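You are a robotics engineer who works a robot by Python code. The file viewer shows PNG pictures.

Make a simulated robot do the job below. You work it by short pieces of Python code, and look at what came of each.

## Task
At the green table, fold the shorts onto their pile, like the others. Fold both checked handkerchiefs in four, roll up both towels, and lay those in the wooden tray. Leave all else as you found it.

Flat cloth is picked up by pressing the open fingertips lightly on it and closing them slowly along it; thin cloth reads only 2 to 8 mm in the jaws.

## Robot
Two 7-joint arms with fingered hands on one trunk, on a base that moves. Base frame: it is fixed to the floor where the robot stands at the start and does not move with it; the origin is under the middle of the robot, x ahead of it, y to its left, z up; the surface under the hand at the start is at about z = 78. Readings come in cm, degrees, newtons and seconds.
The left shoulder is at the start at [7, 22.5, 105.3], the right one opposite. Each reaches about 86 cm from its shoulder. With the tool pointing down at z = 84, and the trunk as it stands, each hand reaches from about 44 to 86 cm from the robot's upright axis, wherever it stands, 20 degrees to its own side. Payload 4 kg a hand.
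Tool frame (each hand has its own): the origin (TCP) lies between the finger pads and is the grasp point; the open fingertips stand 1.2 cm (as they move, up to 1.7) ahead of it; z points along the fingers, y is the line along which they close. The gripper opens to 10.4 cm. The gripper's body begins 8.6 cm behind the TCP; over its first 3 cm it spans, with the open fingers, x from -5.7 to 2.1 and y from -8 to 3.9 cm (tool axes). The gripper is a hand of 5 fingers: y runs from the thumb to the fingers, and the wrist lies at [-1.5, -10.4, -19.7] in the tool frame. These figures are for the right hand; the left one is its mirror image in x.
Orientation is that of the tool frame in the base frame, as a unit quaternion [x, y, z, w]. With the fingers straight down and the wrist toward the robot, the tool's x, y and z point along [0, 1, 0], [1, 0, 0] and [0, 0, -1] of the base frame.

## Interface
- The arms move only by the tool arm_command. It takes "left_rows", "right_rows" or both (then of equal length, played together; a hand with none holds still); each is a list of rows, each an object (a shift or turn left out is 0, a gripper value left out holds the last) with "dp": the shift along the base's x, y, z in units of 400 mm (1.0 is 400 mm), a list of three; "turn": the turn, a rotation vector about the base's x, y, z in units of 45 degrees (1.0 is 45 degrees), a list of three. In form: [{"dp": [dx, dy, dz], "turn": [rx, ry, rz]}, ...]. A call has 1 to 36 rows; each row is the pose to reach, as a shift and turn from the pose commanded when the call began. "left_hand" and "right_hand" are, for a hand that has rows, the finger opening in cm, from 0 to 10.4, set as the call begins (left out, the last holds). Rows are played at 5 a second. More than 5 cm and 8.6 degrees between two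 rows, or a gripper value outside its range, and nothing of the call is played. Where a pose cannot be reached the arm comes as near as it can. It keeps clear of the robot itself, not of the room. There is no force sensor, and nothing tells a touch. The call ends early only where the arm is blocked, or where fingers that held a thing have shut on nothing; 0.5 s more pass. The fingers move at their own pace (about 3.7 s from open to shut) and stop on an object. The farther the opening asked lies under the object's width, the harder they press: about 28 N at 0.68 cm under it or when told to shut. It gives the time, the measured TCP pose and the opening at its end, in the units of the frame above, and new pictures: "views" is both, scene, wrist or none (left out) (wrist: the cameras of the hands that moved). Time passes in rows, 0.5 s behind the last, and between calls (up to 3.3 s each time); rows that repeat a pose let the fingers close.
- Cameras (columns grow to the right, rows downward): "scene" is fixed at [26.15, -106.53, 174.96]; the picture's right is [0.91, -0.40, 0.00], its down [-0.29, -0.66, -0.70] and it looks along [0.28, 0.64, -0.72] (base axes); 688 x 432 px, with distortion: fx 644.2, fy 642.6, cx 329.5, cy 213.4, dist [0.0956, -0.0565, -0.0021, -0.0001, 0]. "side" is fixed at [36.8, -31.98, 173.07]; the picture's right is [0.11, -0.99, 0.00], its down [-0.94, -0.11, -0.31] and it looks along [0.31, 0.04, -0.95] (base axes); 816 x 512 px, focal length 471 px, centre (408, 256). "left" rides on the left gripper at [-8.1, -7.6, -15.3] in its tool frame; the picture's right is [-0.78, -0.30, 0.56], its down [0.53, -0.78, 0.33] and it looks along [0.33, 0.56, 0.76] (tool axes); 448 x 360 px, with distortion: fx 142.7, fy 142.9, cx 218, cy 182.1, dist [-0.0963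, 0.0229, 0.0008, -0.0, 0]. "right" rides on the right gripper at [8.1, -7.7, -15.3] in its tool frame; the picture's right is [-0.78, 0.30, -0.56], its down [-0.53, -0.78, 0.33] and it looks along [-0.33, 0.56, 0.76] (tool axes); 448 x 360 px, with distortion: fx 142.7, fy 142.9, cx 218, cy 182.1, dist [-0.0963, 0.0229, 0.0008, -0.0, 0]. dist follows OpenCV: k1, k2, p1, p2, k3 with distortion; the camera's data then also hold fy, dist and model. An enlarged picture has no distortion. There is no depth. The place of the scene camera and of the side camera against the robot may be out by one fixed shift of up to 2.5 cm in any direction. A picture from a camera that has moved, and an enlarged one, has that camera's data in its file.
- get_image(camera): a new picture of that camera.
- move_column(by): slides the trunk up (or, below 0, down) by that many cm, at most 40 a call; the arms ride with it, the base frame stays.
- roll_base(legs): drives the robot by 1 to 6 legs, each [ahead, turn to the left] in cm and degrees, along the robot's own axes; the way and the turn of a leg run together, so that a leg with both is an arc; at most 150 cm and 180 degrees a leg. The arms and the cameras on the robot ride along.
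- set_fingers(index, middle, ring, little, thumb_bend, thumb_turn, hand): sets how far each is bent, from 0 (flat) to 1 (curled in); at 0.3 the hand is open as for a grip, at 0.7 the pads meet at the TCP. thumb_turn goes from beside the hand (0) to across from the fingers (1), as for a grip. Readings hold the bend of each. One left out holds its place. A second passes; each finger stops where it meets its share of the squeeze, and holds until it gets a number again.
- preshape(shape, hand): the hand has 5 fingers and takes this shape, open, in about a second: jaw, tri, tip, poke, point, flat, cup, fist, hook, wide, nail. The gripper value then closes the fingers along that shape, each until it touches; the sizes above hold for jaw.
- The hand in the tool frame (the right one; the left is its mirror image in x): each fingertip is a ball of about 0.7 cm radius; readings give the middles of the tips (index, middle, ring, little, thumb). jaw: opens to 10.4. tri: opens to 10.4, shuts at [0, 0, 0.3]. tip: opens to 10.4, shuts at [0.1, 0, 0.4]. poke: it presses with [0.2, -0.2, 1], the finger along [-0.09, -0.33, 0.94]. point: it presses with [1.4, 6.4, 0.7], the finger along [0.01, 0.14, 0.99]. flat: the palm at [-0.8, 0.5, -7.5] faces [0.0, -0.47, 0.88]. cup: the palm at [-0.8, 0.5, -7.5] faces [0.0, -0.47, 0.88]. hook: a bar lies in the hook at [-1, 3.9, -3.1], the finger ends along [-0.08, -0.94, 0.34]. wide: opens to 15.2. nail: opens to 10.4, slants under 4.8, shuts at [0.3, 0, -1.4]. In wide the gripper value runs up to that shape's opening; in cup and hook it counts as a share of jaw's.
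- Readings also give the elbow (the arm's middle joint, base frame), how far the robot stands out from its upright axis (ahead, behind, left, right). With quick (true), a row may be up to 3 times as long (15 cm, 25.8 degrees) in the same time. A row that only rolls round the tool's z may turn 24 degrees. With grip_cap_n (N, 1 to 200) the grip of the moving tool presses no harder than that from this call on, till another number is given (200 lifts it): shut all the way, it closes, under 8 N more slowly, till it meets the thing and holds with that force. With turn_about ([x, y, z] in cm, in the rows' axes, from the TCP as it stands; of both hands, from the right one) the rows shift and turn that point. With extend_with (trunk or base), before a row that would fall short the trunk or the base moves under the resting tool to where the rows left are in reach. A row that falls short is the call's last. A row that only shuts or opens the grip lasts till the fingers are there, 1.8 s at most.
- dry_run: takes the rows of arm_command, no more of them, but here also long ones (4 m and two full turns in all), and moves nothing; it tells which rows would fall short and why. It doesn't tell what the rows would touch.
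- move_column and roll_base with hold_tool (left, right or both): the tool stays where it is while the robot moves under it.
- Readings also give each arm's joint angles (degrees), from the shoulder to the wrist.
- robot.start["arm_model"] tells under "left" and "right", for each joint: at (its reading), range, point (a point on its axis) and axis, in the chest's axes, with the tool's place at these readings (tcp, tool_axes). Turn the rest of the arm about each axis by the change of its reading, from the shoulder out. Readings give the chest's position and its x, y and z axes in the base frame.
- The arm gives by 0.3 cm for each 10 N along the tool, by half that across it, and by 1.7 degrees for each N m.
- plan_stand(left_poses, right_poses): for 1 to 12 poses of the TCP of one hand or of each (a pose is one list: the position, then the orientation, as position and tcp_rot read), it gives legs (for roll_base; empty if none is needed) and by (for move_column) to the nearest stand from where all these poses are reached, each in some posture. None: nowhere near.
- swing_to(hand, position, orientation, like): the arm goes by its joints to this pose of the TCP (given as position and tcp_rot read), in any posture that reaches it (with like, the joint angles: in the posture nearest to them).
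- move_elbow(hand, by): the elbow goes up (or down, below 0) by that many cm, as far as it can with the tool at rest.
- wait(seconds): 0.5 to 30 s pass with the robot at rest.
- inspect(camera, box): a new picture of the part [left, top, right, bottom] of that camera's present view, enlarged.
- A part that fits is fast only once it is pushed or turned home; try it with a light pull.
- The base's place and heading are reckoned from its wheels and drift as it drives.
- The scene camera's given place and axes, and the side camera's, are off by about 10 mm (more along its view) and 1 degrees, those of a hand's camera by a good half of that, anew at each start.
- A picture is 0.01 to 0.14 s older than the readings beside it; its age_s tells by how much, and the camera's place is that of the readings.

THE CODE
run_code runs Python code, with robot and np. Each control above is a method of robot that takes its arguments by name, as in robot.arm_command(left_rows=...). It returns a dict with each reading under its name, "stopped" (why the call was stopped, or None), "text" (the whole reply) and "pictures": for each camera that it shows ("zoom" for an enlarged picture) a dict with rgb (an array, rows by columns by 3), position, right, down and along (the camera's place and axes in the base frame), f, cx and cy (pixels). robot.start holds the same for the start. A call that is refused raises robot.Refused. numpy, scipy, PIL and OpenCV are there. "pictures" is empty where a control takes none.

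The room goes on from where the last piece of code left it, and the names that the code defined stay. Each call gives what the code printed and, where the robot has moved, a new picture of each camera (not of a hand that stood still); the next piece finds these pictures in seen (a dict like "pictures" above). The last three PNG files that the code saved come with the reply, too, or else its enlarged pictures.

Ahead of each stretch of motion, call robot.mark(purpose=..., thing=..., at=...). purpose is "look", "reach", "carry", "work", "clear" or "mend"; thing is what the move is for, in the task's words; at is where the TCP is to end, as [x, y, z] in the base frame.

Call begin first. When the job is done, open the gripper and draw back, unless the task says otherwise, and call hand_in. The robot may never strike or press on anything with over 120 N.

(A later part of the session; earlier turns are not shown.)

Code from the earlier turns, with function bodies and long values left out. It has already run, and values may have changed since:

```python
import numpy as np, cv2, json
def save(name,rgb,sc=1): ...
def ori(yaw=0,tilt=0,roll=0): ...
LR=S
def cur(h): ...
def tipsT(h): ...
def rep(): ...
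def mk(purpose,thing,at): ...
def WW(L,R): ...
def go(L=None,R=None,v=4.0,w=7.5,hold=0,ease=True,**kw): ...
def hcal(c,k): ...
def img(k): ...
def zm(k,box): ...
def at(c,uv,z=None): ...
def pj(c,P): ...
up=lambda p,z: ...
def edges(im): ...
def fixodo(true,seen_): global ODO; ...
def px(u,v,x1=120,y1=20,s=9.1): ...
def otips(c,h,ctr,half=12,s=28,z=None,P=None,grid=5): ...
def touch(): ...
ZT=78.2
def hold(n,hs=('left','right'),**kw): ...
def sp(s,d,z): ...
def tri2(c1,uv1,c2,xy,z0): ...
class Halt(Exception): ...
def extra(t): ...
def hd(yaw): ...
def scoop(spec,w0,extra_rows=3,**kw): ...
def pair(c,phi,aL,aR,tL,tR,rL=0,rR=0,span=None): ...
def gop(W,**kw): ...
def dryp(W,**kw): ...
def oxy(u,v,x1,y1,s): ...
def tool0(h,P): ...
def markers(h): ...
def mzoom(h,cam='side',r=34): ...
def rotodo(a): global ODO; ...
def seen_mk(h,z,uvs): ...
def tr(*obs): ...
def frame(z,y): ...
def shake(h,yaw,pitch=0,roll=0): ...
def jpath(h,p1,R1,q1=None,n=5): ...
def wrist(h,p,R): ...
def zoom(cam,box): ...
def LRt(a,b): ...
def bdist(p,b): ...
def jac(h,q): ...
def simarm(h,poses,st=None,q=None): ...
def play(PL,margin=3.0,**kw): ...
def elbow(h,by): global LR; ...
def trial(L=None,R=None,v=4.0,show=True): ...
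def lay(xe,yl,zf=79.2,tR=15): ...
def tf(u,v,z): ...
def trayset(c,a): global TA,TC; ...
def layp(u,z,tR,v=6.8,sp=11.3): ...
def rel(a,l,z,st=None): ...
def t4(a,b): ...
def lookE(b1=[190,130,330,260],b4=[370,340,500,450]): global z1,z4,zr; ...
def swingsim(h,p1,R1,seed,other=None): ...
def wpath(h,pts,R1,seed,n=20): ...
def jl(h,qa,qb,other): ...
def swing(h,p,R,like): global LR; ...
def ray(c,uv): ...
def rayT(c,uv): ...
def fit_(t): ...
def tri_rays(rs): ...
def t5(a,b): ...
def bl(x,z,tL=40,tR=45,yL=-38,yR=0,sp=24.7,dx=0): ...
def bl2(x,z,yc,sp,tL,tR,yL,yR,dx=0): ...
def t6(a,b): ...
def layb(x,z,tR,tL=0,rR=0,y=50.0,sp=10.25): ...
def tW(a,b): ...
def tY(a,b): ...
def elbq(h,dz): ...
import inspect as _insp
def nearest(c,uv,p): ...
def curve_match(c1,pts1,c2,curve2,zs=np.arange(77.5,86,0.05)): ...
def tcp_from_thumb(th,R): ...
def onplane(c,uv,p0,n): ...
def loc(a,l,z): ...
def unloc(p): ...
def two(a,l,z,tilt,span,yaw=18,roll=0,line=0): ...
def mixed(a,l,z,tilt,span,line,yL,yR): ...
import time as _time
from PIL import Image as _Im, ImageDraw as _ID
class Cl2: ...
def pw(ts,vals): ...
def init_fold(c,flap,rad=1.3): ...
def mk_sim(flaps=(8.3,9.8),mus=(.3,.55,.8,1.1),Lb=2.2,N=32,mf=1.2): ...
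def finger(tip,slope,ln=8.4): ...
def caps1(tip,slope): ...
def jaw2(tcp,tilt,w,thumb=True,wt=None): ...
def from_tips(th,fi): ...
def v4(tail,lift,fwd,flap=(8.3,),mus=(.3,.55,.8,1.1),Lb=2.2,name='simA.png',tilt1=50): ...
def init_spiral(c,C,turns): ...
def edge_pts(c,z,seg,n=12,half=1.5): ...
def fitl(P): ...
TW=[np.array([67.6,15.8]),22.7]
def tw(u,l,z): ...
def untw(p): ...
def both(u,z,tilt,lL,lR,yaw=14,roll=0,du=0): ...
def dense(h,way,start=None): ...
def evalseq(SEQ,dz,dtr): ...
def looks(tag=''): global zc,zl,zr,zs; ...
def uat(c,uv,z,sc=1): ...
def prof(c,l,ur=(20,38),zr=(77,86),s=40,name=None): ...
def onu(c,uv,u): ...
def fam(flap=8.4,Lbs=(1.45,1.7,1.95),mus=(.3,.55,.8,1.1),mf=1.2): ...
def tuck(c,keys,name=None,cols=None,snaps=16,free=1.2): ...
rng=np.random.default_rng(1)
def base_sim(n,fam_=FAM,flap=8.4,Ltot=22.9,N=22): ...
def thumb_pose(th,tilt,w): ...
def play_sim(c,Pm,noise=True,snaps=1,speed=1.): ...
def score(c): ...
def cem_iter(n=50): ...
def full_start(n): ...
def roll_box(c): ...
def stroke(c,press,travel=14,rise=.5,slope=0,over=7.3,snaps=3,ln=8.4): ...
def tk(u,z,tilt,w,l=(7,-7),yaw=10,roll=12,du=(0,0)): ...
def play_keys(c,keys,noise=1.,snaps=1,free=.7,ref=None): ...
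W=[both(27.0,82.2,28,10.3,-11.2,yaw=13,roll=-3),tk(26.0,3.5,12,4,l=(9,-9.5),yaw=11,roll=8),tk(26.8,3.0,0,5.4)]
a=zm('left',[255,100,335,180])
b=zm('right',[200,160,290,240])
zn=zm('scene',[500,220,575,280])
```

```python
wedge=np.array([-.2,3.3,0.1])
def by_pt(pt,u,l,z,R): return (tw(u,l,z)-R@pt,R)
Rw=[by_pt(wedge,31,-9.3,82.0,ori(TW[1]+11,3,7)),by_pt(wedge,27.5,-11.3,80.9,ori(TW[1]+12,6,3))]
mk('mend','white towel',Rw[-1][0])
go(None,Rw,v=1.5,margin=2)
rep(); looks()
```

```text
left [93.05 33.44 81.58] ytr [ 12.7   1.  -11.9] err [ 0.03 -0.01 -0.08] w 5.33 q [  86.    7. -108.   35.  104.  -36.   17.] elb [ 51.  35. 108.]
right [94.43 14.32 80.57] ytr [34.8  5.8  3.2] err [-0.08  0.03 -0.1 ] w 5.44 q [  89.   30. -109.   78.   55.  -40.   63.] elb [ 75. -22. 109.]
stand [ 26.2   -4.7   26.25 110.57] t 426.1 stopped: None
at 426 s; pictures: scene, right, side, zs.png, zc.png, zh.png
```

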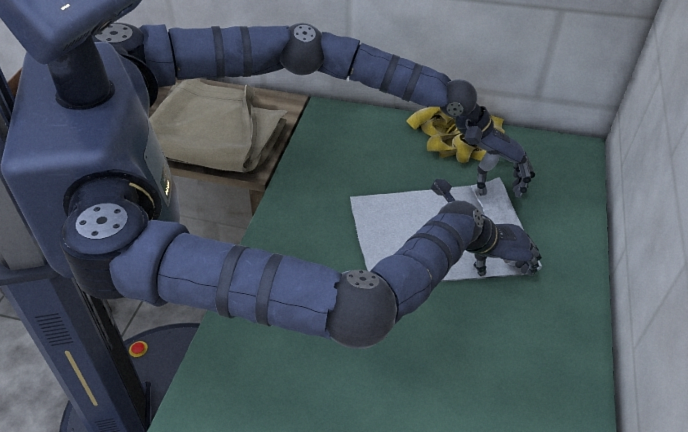

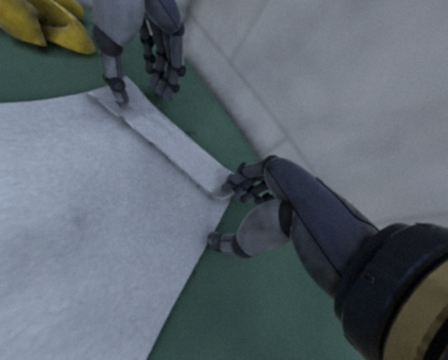

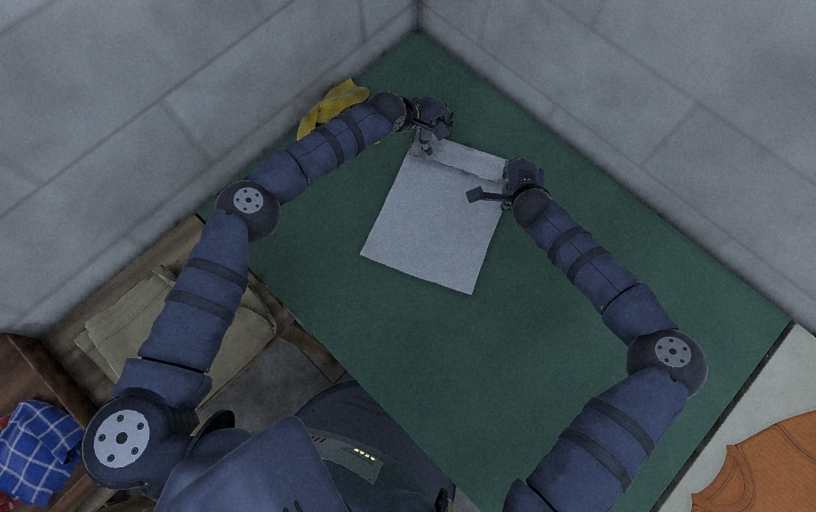

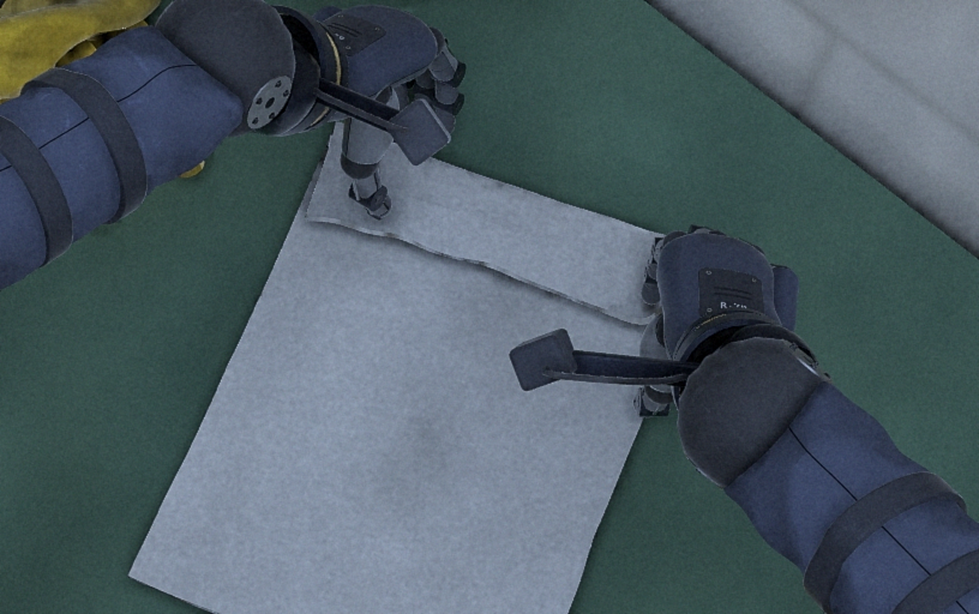

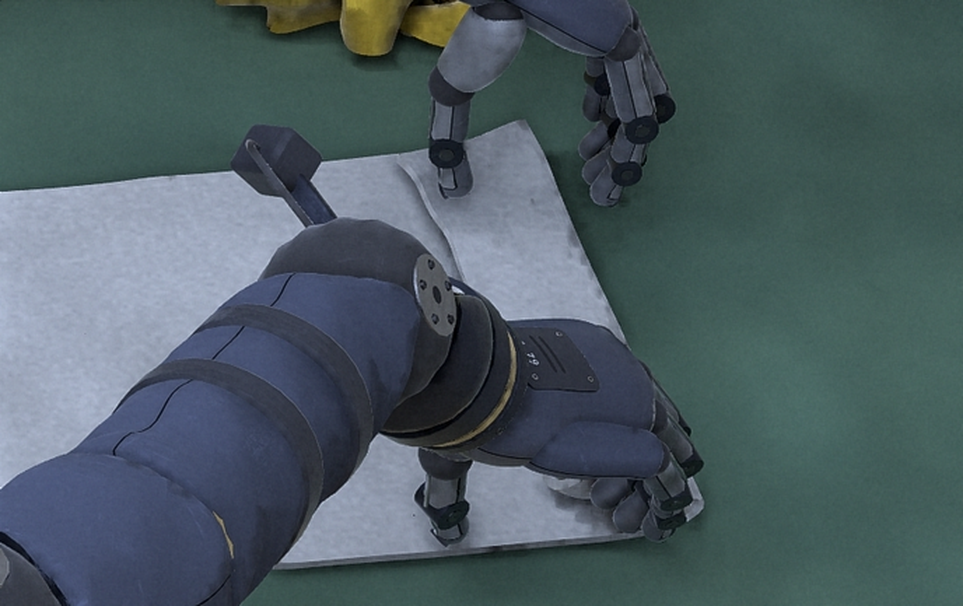

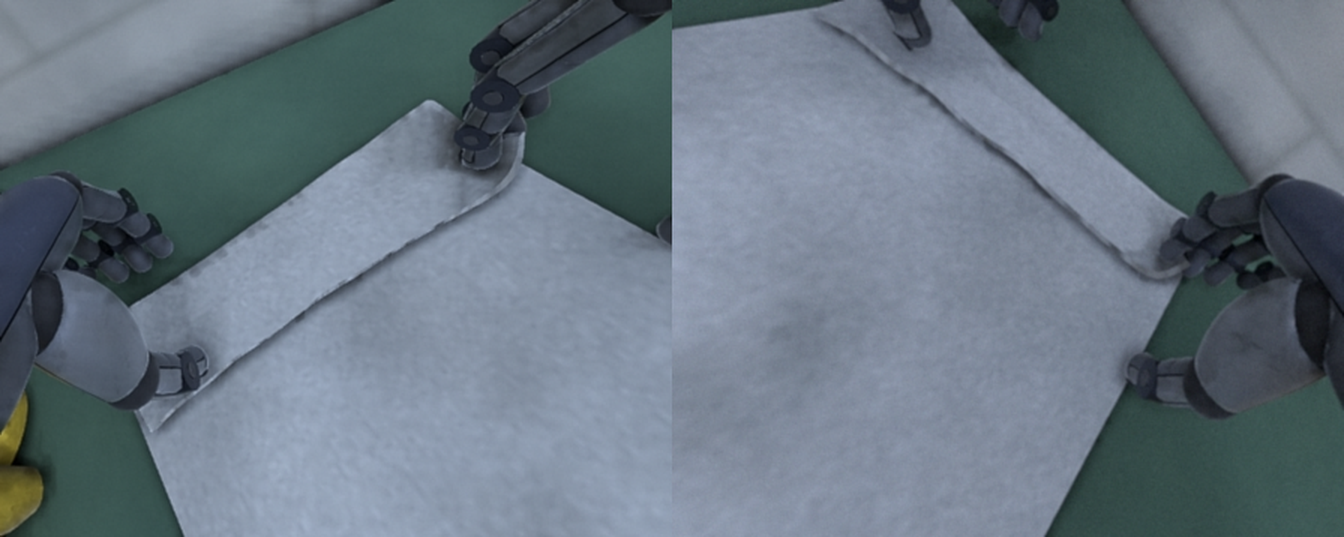

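```python
a=zm('left',[315,105,385,175]); b=zm('right',[200,160,280,225])
save('a.png',np.hstack([a['rgb'],b['rgb']]),1.5)
zn=zm('scene',[495,235,555,280]); save('zn.png',zn['rgb'],1.2)
```

```text
at 426 s; pictures: a.png, zn.png
```

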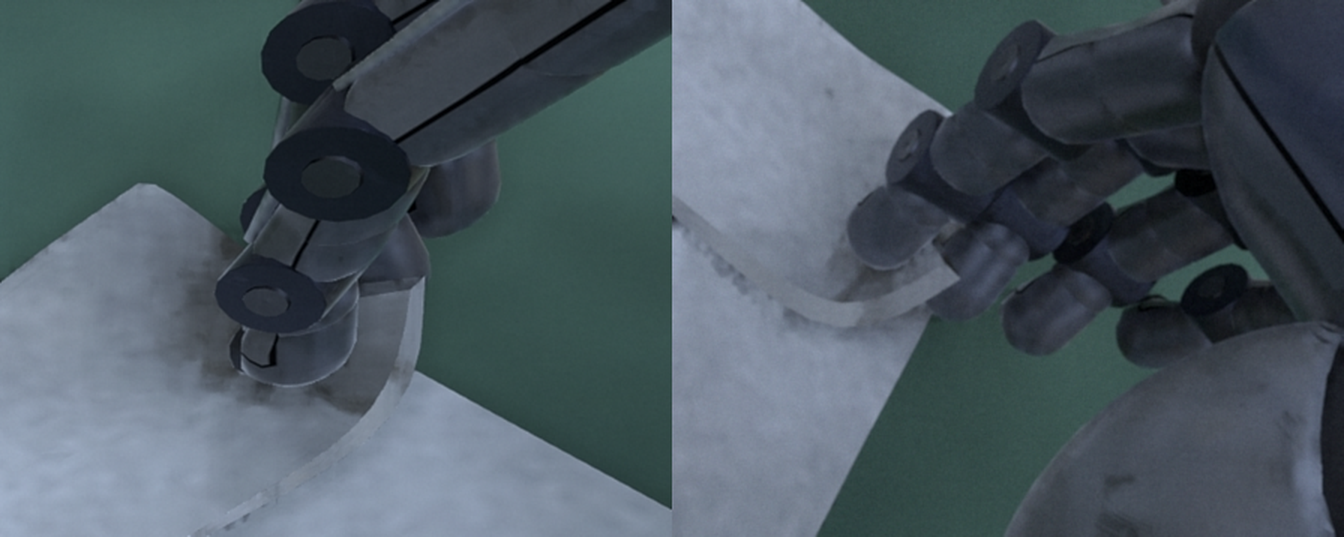

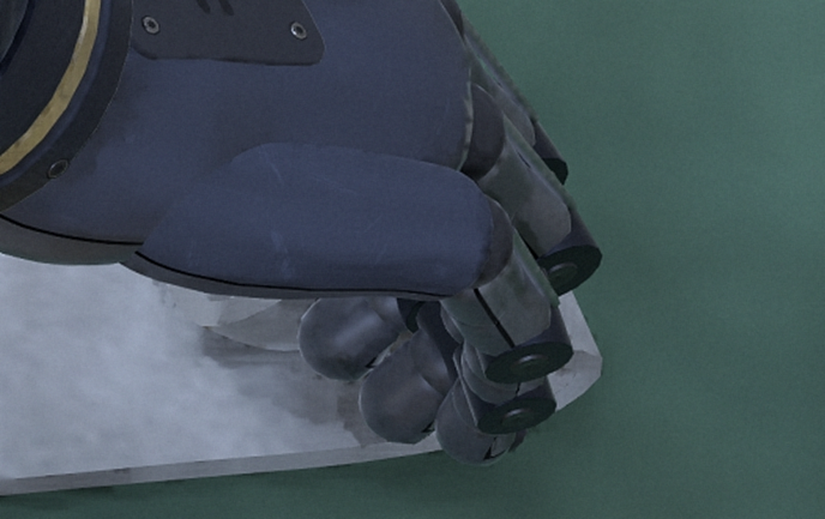

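```python
def fingers(h,**kw):
    global LR
    LR=robot.set_fingers(hand=h,**kw)
    if LR['stopped']: print('STOPPED',LR['text'])
fingers('right',index=.45,middle=.66)
print(LR['right_fingertips'],LR['right_bend']); rep()
a=zm('left',[295,95,405,195]); b=zm('right',[180,150,290,250])
save('a.png',np.hstack([a['rgb'],b['rgb']]),1.5)
zn=zm('scene',[485,230,555,285]); save('zn.png',zn['rgb'],1.2)
```

```text
[[0.64, 3.83, 0.39], [-1.06, 1.22, 0.43], [-2.8, 3.52, 0.02], [-4.3, 3.75, -1.23], [0.07, -3.45, 0.28]] [0.45, 0.66, 0.49, 0.49, 0.49, 1.0]
left [93.04 33.44 81.58] ytr [ 12.7   1.  -11.9] err [ 0.03 -0.01 -0.08] w 5.33 q [  86.    7. -108.   35.  104.  -36.   17.] elb [ 51.  35. 108.]
right [94.42 14.36 80.58] ytr [34.8  5.8  3.2] err [-0.08  0.07 -0.09] w 5.94 q [  89.   30. -109.   78.   55.  -40.   63.] elb [ 75. -22. 109.]
stand [ 26.2   -4.69  26.25 110.57] t 427.1 stopped: None
at 427 s; pictures: scene, right, side, a.png, zn.png
```

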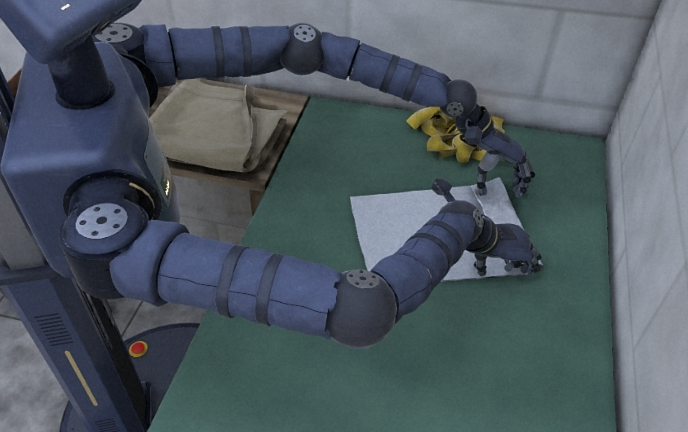

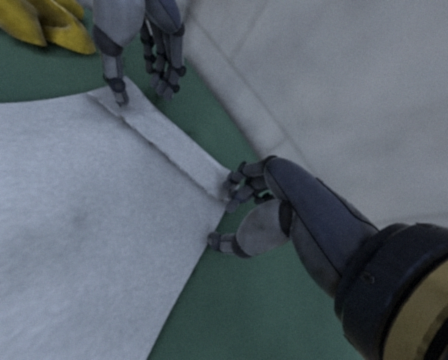

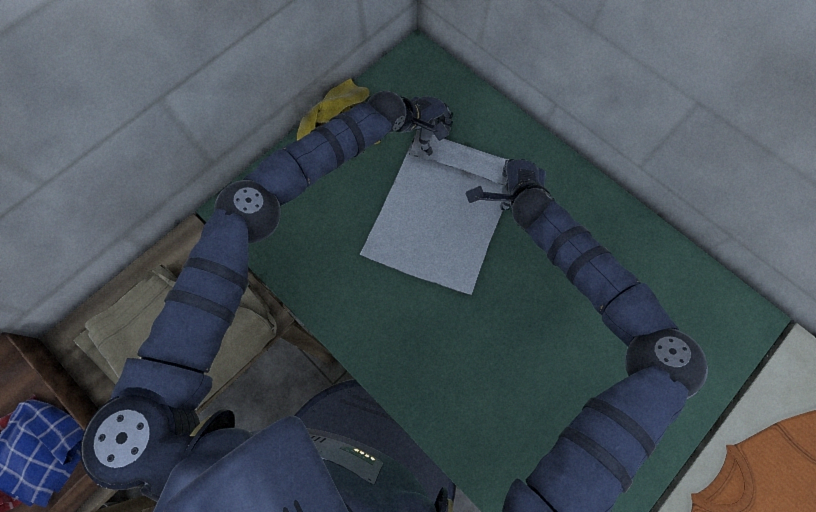

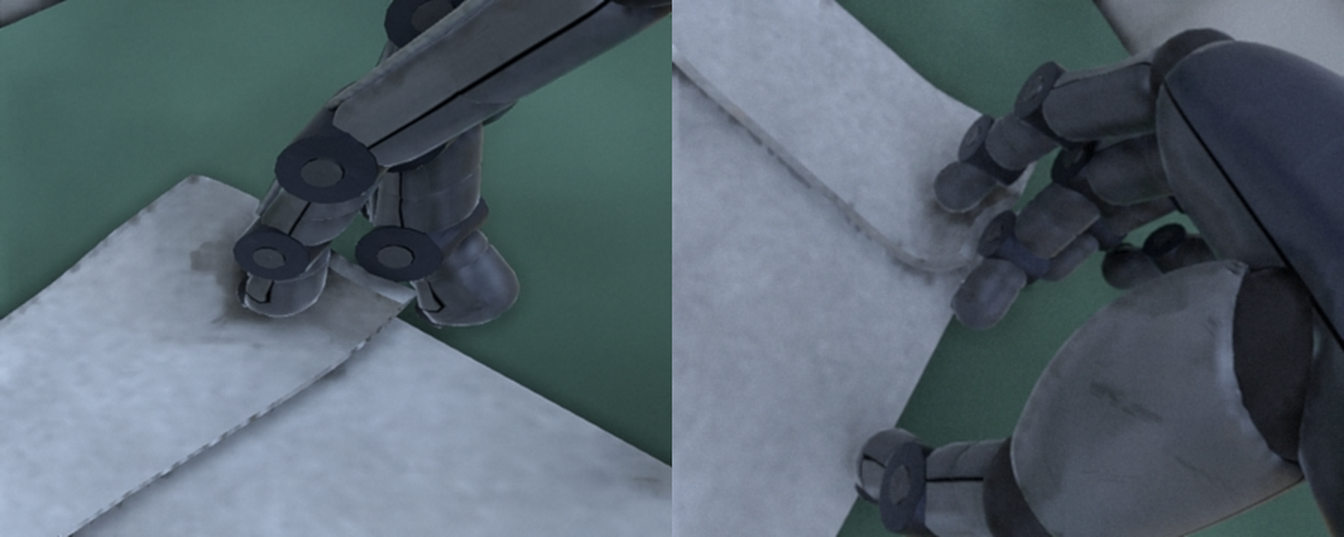

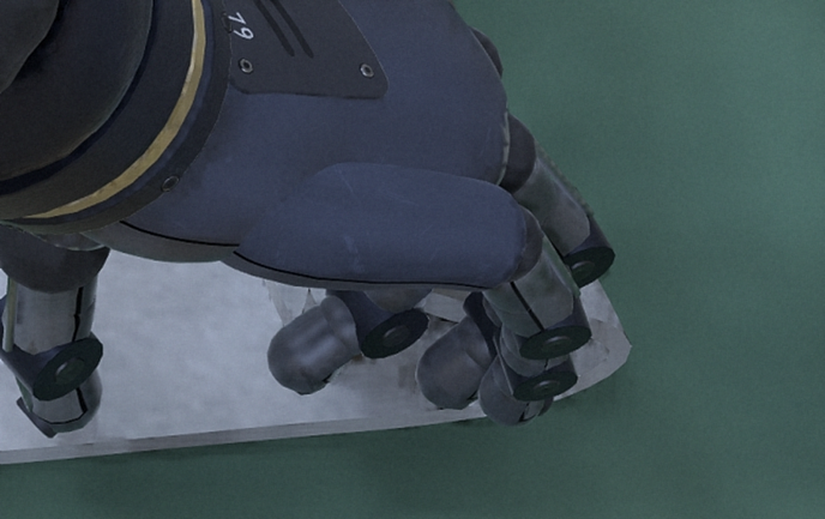

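```python
def otw(c,ur=(-3,42),lr=(-16,16),z=78.9,s=22,grid=2):
    "top view in the towel frame at height z: u upward, l leftward"
    import cv2
    hgt=int((ur[1]-ur[0])*s); wid=int((lr[1]-lr[0])*s)
    cs=np.array([tw(u,l,z) for u,l in ((ur[1],lr[1]),(ur[1],lr[0]),(ur[0],lr[0]),(ur[0],lr[1]))])
    M=cv2.getPerspectiveTransform(np.float32([pj(c,q) for q in cs]),np.float32([[0,0],[wid,0],[wid,hgt],[0,hgt]]))
    im=_Im.fromarray(cv2.warpPerspective(np.clip(c['rgb']*1.25,0,255).astype(np.uint8),M,(wid,hgt),flags=cv2.INTER_CUBIC)); D=_ID.Draw(im,'RGBA')
    for u in range(int(np.ceil(ur[0]/grid))*grid,int(ur[1])+1,grid):
        y=(ur[1]-u)*s; D.line([(0,y),(wid,y)],fill=(255,255,0,45)); D.text((2,y-11),str(u),fill='yellow')
    for l in range(int(np.ceil(lr[0]/grid))*grid,int(lr[1])+1,grid):
        x=(lr[1]-l)*s; D.line([(x,0),(x,hgt)],fill=(0,255,255,45)); D.text((x+2,hgt-12),str(l),fill='cyan')
    return np.array(im)
zs=zm('side',[385,105,545,225]); zl=zm('left',[170,90,400,300]); zr=zm('right',[48,50,278,260])
save('a.png',np.vstack([otw(c_,ur=(23,36),z=79.0,s=30) for c_ in (zs,zl,zr)]),1)
```

```text
at 427 s; pictures: a.png
```

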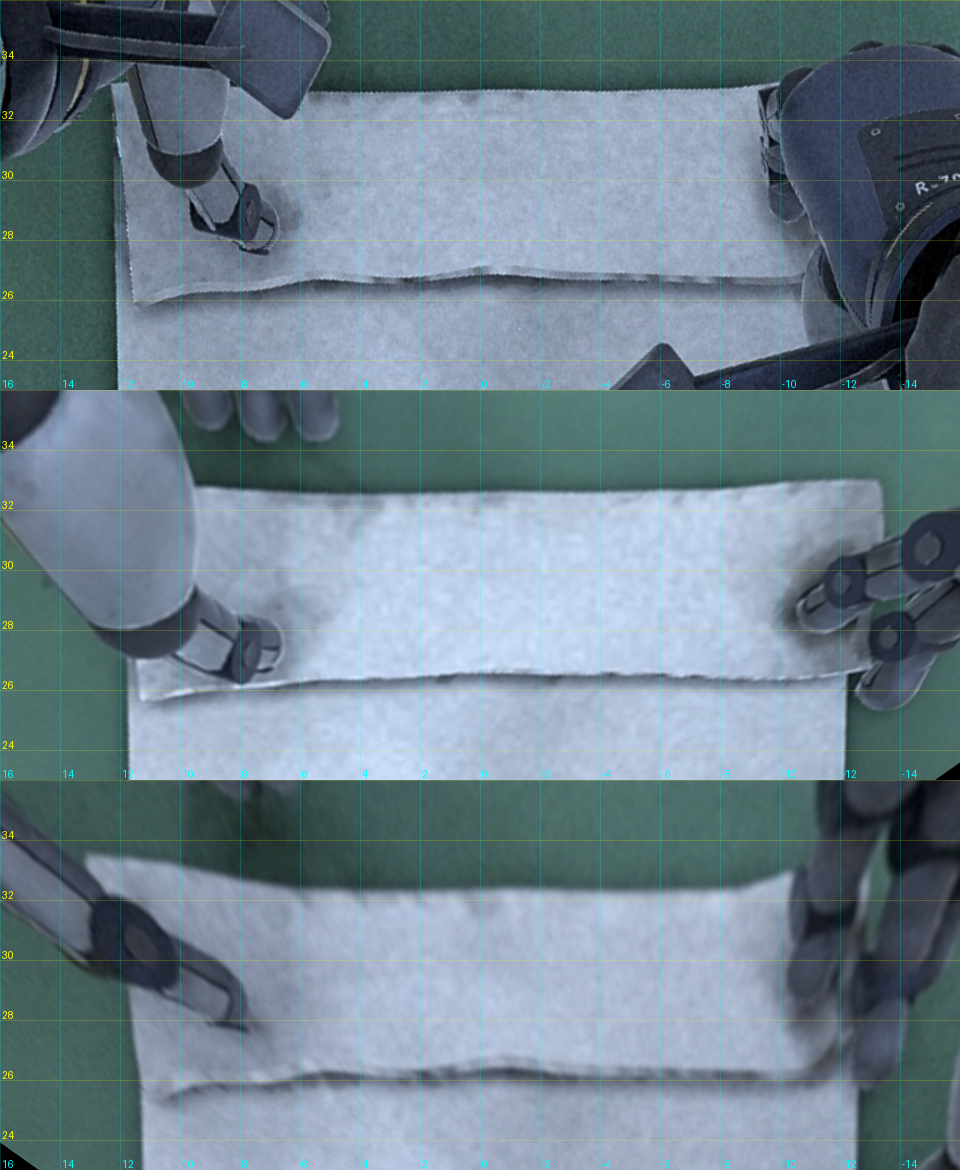

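```python
src=_insp.getsource(Cl2.step)
import textwrap
src=textwrap.dedent(src).replace("M=s.kth*(th-s.th0+.01*(om[:,1:]-om[:,:-1]))","s.tf=np.clip(s.tf,th-s.kf,th+s.kf); M=s.kth*(th+3*(th-s.tf)+.01*(om[:,1:]-om[:,:-1]))")
ns={'np':np}; exec(src,ns); Cl2.step=ns['step']
FAM=np.array([[1.3,.4,1.3,.1],[1.4,.9,.8,.25],[1.4,.6,1.0,.05],[1.5,1.0,1.4,.15],[1.65,.45,.8,.15],[1.65,.8,1.2,.0]])
def base_sim(n,fam_=None,flap=8.0,Ltot=22.9,N=22):
    F=np.tile(FAM if fam_ is None else fam_,(n,1)); c=Cl2(F[:,0],F[:,1],np.maximum(F[:,1],.6),F[:,2],N=N,Ltot=Ltot,t=.45,dt=6e-4)
    c.kf=(F[:,3]*c.l/3)[:,None]; c.tf=np.zeros((c.nb,N-1)); init_fold(c,flap,rad=.75); c.run(.5,None,1); c.log=[]; return c
c=base_sim(1); print((c.x.real.max(1)+.22-c.x[:,-1].real).round(1),(c.x.imag.max(1)+.22).round(1))
PN=['x1','f1','x2','t2','x3','z3','t3','x4','z4','t4','w4','x5','z5','t5']
mu0=np.array([-6.3,1.0,-3.3,7, -3.9,1.5,48, -6.4,1.3,2,4, -11.8,1.5,7.5]); sd0=np.array([.35,.7,.7,6, .7,.2,7, .7,.1,3,.5, 1.,.15,3])
lo0=np.array([-7.2,.75,-5,-3, -7,1.25,10, -10,1.25,-3,1.5, -16,1.25,-3]); hi0=np.array([-5,3.5,1,30, 1,3,52, 0,2.2,30,6, -5,2.5,25])
def keys_of(Pm):
    g=dict(zip(PN,Pm.T)); w1=g['f1']-g['x1']-1.5
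    return [(0,g['x1'],3.1,0,w1),(.4,g['x1'],1.27,0,w1),(1.7,g['x2'],1.27,g['t2'],.9),(2.6,g['x3'],g['z3'],g['t3'],.9),(3.5,g['x4'],g['z4'],g['t4'],g['w4']),(4.2,g['x5'],g['z5'],g['t5'],g['w4']),(4.5,g['x5'],g['z5']+2.5,g['t5'],g['w4'])]
def score(c):
    e=np.diff(c.x,axis=1); th=np.angle(e[:,1:]/e[:,:-1]); tn=np.degrees(th.sum(1)); neg=np.degrees(-np.minimum(th,0).sum(1))
    up=c.x.imag>.5; up[:,-1]=True; X=np.where(up,c.x.real,np.nan); a=np.nanmin(X,1); Wd=np.nanmax(X,1)-a+.45
    ok=(tn>335)&(neg<70); ov=np.clip((c.x[:,-1].real-a)/np.maximum(Wd,1),0,.8)
    sc=np.where(ok,1-.22*np.maximum(0,Wd-3.3)+.25*np.where(tn>400,1,ov),0)-.001*np.maximum(0,c.fmax-60)
    return np.nan_to_num(sc,nan=-1),tn,Wd
cem={'mu':mu0.copy(),'sd':sd0.copy(),'hist':[]}
def cem_iter(n=50):
    P=np.clip(cem['mu']+cem['sd']*rng.standard_normal((n,len(mu0))),lo0,hi0); P[0]=cem['mu']
    c=base_sim(n); play_keys(c,keys_of(np.repeat(P,len(FAM),0)),noise=.8,free=.5); sc,tn,Wd=score(c); S=sc.reshape(n,-1).mean(1); k=np.argsort(-S)[:9]
    cem['mu']=.25*cem['mu']+.75*P[k].mean(0); cem['sd']=.6*cem['sd']+.4*P[k].std(0)+.02*sd0
    print('cand %.2f best %.2f elite %.2f all %.2f'%(S[0],S[k[0]],S[k].mean(),S.mean()),np.round(cem['mu'],1))
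t0=_time.time()
for it in range(10): cem_iter()
c=base_sim(2); play_keys(c,keys_of(np.tile(cem['mu'],(12,1))),snaps=15); print(np.round(score(c),2)); c.draw('simA.png',xr=(6,20),h=6,sc=9,cols=[0,3,5,8,9,10,11,13,15]); print(_time.time()-t0)
```

```text
[6.5 6.5 6.5 6.4 6.4 6.4] [1.5 1.6 1.5 1.6 1.8 1.8]
cand 0.24 best 0.63 elite 0.57 all 0.31 [ -6.4   1.1  -2.9   4.3  -3.8   1.5  47.4  -6.6   1.3   3.1   3.9 -11.7   1.5   8.4]
cand 0.29 best 0.68 elite 0.64 all 0.38 [ -6.5   1.2  -2.8   1.9  -3.9   1.4  48.4  -6.8   1.4   3.7   3.9 -11.4   1.5   9.4]
cand 0.50 best 0.67 elite 0.62 all 0.42 [ -6.4   1.5  -2.7   1.2  -4.1   1.5  48.6  -6.9   1.4   5.1   4.  -11.7   1.5   9.7]
cand 0.63 best 0.72 elite 0.66 all 0.46 [ -6.5   1.8  -2.6   1.7  -4.    1.4  48.5  -6.9   1.4   3.8   3.9 -11.4   1.5  11.4]
cand 0.65 best 0.73 elite 0.67 all 0.52 [ -6.5   1.7  -2.4   1.5  -3.9   1.4  47.1  -6.7   1.4   5.3   3.9 -11.5   1.5  10.9]
cand 0.65 best 0.73 elite 0.70 all 0.58 [ -6.6   1.7  -2.2  -0.1  -3.9   1.4  47.2  -6.7   1.4   5.6   3.9 -11.6   1.6  12.2]
cand 0.63 best 0.76 elite 0.70 all 0.59 [ -6.5   1.8  -2.1   0.5  -3.7   1.5  46.9  -6.5   1.4   6.1   4.  -11.6   1.6  11.4]
cand 0.67 best 0.74 elite 0.72 all 0.58 [ -6.5   1.9  -1.8   1.   -3.4   1.5  46.7  -6.3   1.4   5.9   4.  -11.9   1.6  10.9]
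cand 0.68 best 0.77 elite 0.73 all 0.61 [ -6.5   2.1  -1.6   0.4  -3.2   1.5  48.1  -6.4   1.5   5.9   3.9 -11.4   1.6  11.3]
cand 0.61 best 0.77 elite 0.74 all 0.63 [ -6.4   2.   -1.3   0.9  -3.    1.5  46.8  -6.6   1.5   5.9   4.  -11.3   1.6  11.6]
[[  0.69   0.     0.78   0.98   0.84   0.     0.88   0.     0.78   1.     0.8    0.  ]
 [361.94 179.6  359.88 362.32 364.9  204.52 360.15 179.7  360.   361.03 367.43 203.57]
 [  5.17   7.13   5.14   4.21   4.92   4.24   4.62   6.62   5.16   4.18   5.12   4.27]]
212.78911638259888
at 427 s; pictures: simA.png
```

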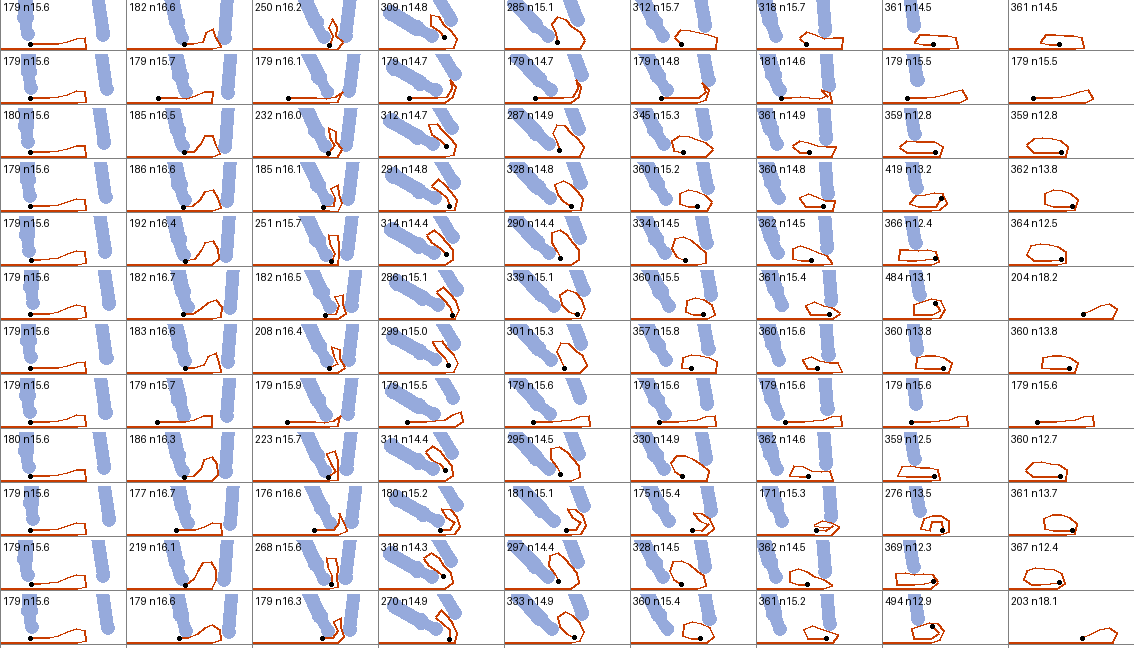

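```python
p0,Rr0=cur('right')
A=tk(25.7,3.0,0,6.8); Bp=tk(25.6,1.27,0,6.8)
L=[cur('left'),(cur('left')[0]*.5+A[0][0]*.5,A[0][1]),A[0],Bp[0]]
R=[(p0+[0.1,-.4,1.9],Rr0),(p0*.45+A[1][0]*.55+[0,0,1.6],ori(TW[1]+11,3,8)),A[1],Bp[1]]
mk('work','white towel',Bp[1][0])
go(L,R,v=[1.6,1.8,1.8,.9],lh=6.8,rh=6.8,margin=2)
rep(); looks()
for h in ('left','right'): print(np.round([untw(t)-[0,0,ZT] for t in tipsT(h)],2).tolist())
```

```text
left [92.63 33.16 79.89] ytr [ 12.7   1.  -11.9] err [ 0.04  0.02 -0.04] w 6.59 q [  84.    7. -109.   36.  103.  -35.   18.] elb [ 51.  35. 107.]
right [97.48 21.52 79.92] ytr [32.8  0.8 12.1] err [-0.02  0.1  -0.01] w 6.91 q [  83.   15. -102.   47.   83.  -37.   37.] elb [ 74. -14. 106.]
stand [ 26.17  -4.69  26.25 110.6 ] t 429.4 stopped: None
[[33.71, 4.99, 1.44], [34.03, 6.67, 1.18], [34.3, 8.3, 1.21], [34.66, 9.95, 2.07], [25.6, 7.02, 1.3]]
[[33.69, -4.89, 1.55], [33.95, -6.56, 1.19], [34.26, -8.15, 1.09], [34.62, -9.89, 2.11], [25.68, -6.84, 1.37]]
at 429 s; pictures: scene, right, left, side, zs.png, zc.png, zh.png
```

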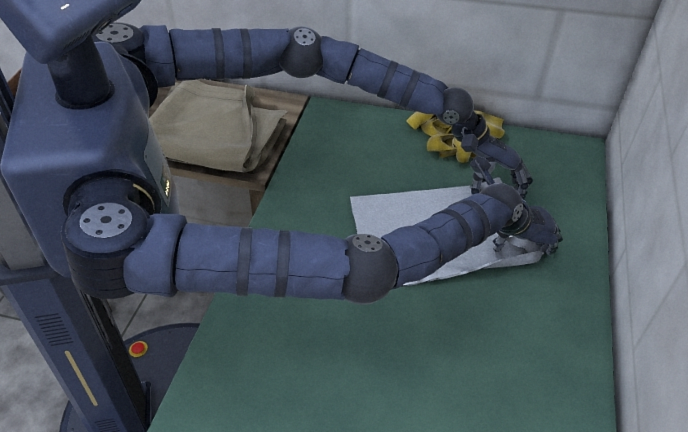

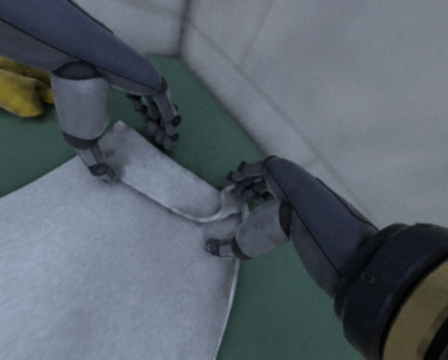

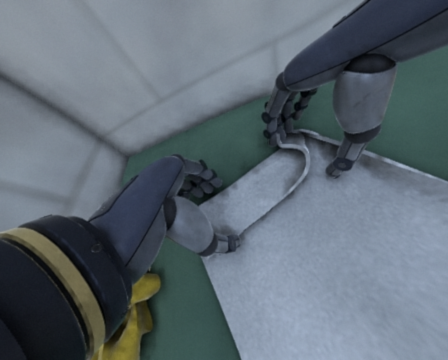

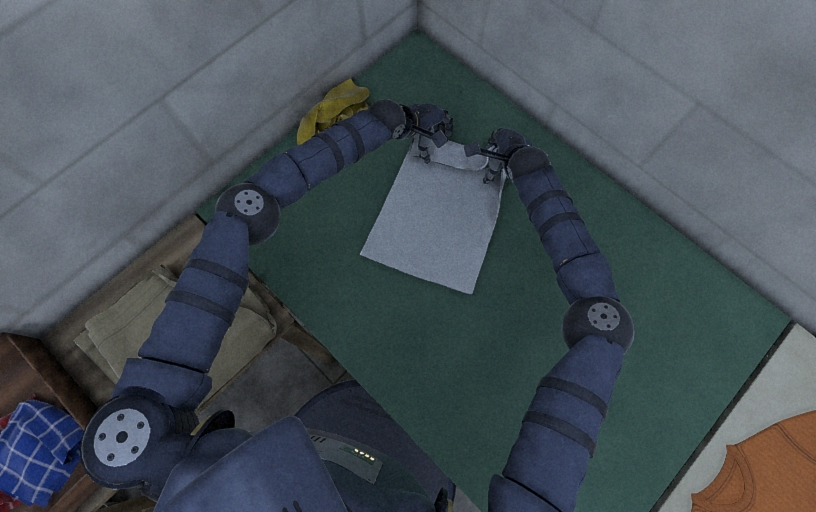

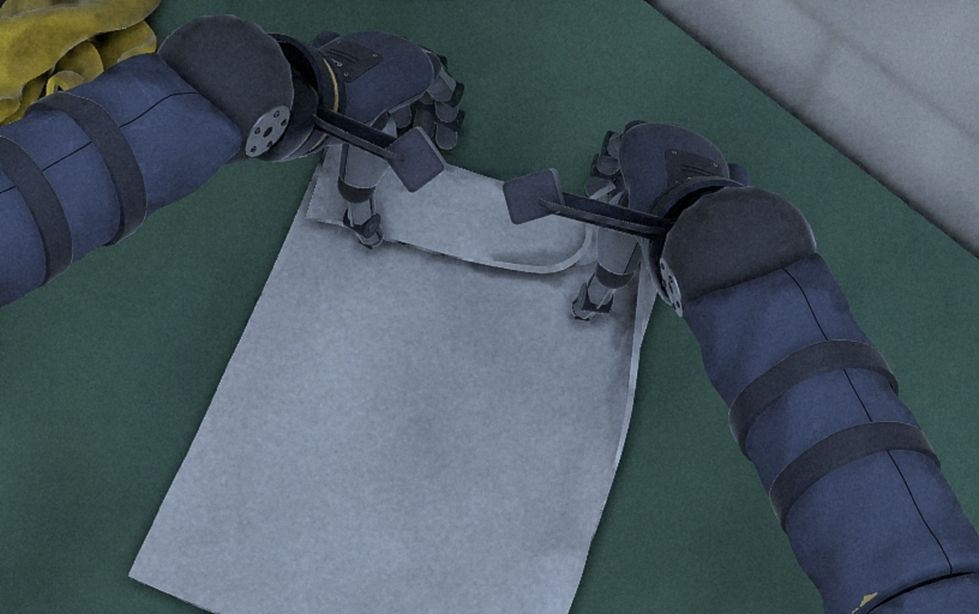

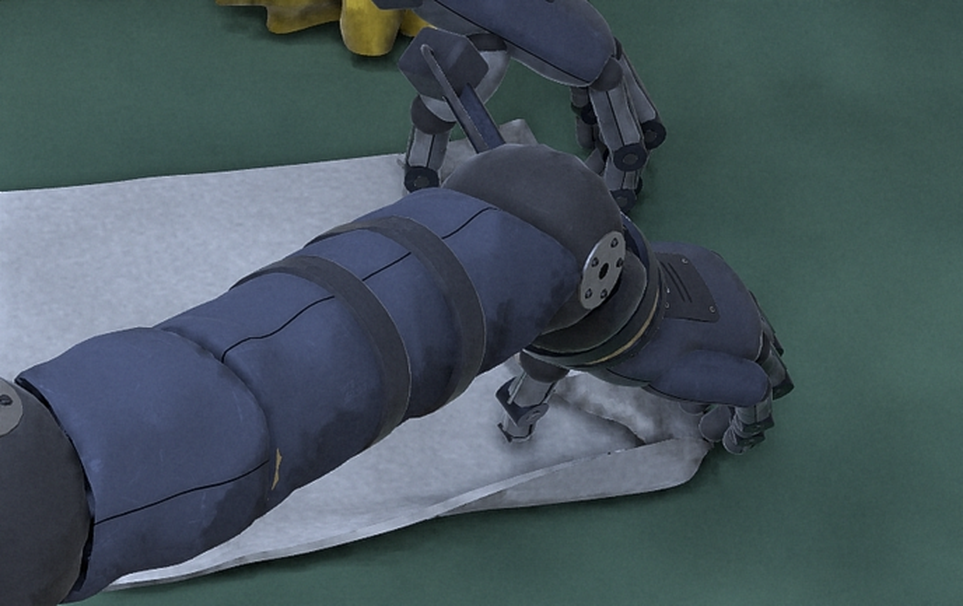

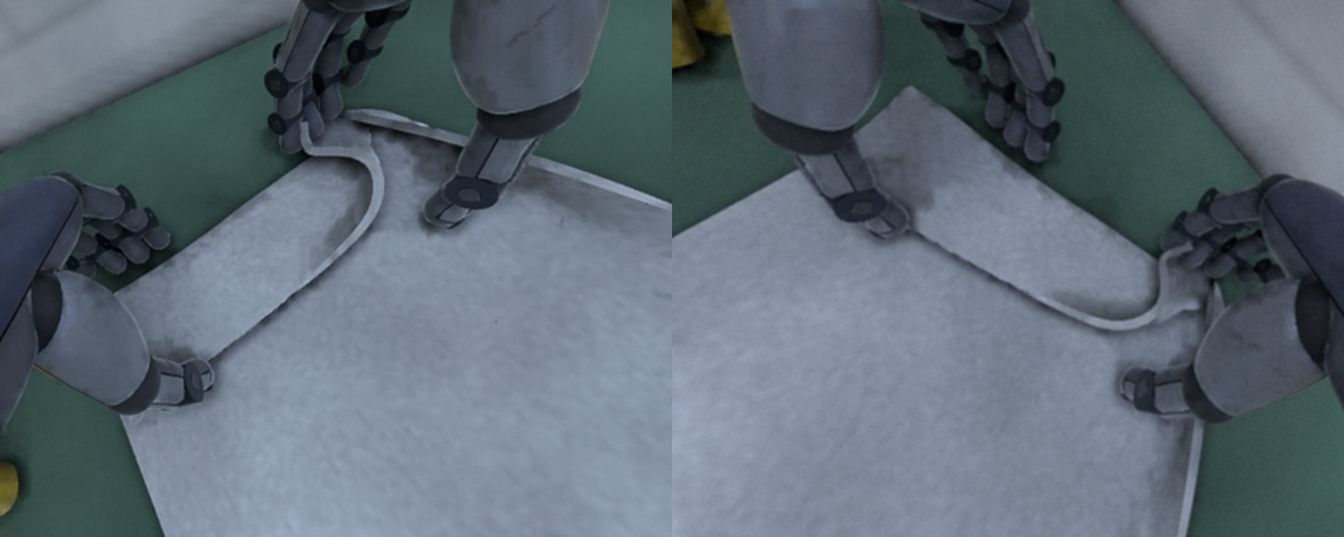

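```python
a=zm('left',[255,115,320,175]); b=zm('right',[210,165,275,225])
save('a.png',np.hstack([np.clip(a['rgb']*1.5,0,255).astype(np.uint8),np.clip(b['rgb']*1.5,0,255).astype(np.uint8)]),1.6)
zn=zm('scene',[510,232,565,275]); save('zn.png',np.clip(zn['rgb']*1.5,0,255).astype(np.uint8),1.3)
print(LR['right_fingertips'],LR['right_bend'])
```

```text
[[0.6, 4.09, 0.36], [-1.12, 4.05, 0.36], [-2.73, 4.08, 0.12], [-4.25, 4.15, -1.25], [0.07, -4.14, 0.31]] [0.44, 0.44, 0.44, 0.46, 0.43, 0.99]
at 429 s; pictures: a.png, zn.png
```

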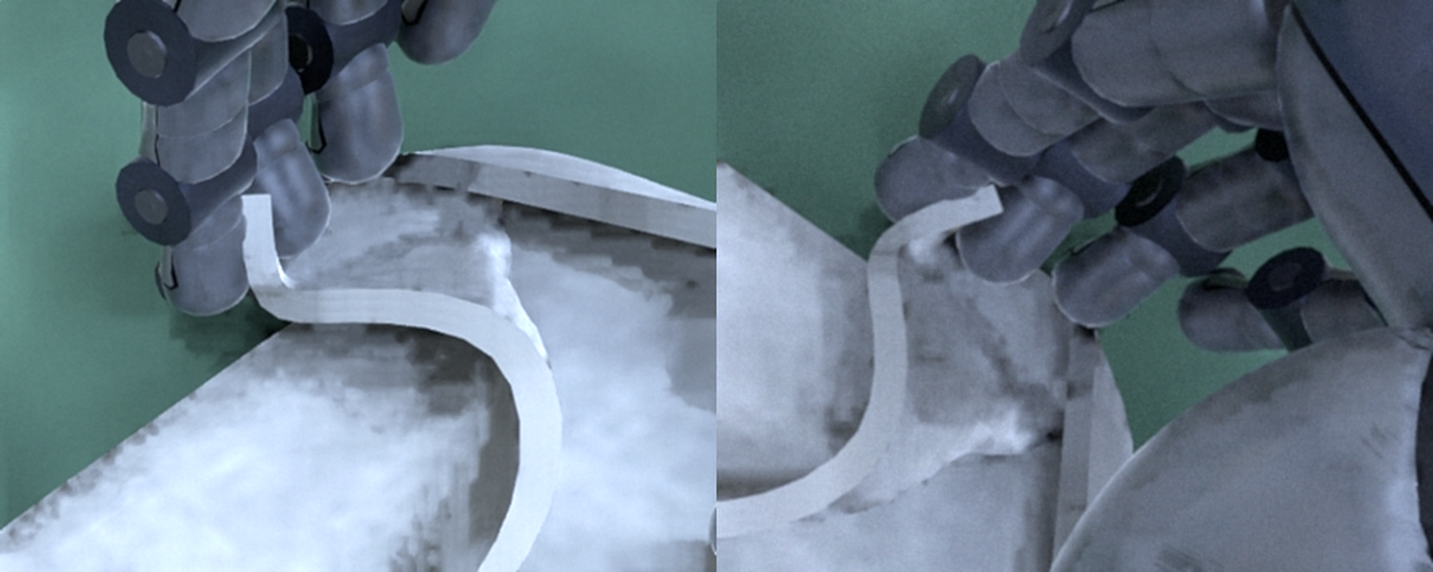

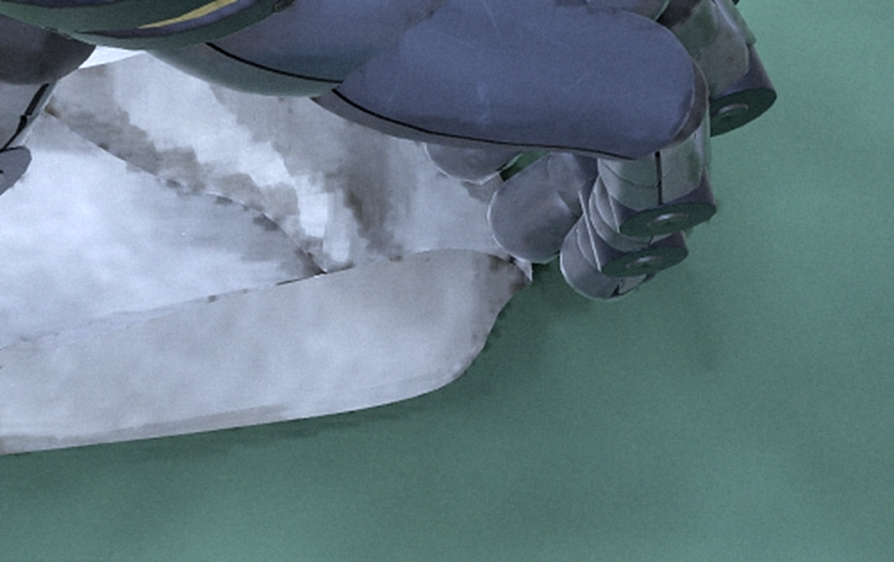

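```python
idx=np.array([.6,4.09,.36])
Ra=ori(TW[1]+11,1,6); Rb=ori(TW[1]+12,1,-3)
Rw=[by_pt(idx,32.6,-6.2,81.4,Ra),by_pt(idx,29.8,-9.4,81.6,ori(TW[1]+12,1,1)),by_pt(idx,27.6,-10.8,80.6,Rb),by_pt(idx,27.5,-10.9,79.72,Rb)]
mk('mend','white towel',Rw[-1][0])
go(None,Rw,v=[1.5,1.8,1.5,.7],margin=2)
print(np.round([untw(t)-[0,0,ZT] for t in tipsT('right')],2).tolist())
fingers('right',middle=.95)
print(LR['right_fingertips'],LR['right_bend']); rep()
a=zm('left',[285,95,425,225]); b=zm('right',[170,140,310,270])
save('a.png',np.hstack([a['rgb'],b['rgb']]),1.5)
zn=zm('scene',[475,220,560,290]); save('zn.png',zn['rgb'],1.2)
```

```text
[[27.63, -10.75, 1.39], [27.86, -12.47, 1.61], [28.22, -14.03, 1.93], [28.56, -15.43, 3.38], [19.6, -13.03, 1.44]]
[[0.5, 4.15, 0.41], [-1.01, -0.39, -1.15], [-2.73, 4.08, 0.12], [-4.25, 4.15, -1.25], [0.07, -4.14, 0.31]] [0.44, 0.77, 0.44, 0.46, 0.44, 0.99]
left [92.65 33.15 79.85] ytr [ 12.7   1.  -11.9] err [ 0.06  0.01 -0.08] w 6.59 q [  84.    7. -109.   36.  103.  -35.   18.] elb [ 51.  35. 107.]
right [94.11 13.64 79.96] ytr [34.8  0.9 -3. ] err [-0.03  0.1  -0.08] w 6.73 q [  92.   26. -114.   76.   61.  -45.   59.] elb [ 75. -20. 111.]
stand [ 26.2   -4.69  26.25 110.5 ] t 432.7 stopped: None
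at 433 s; pictures: scene, right, side, a.png, zn.png
```

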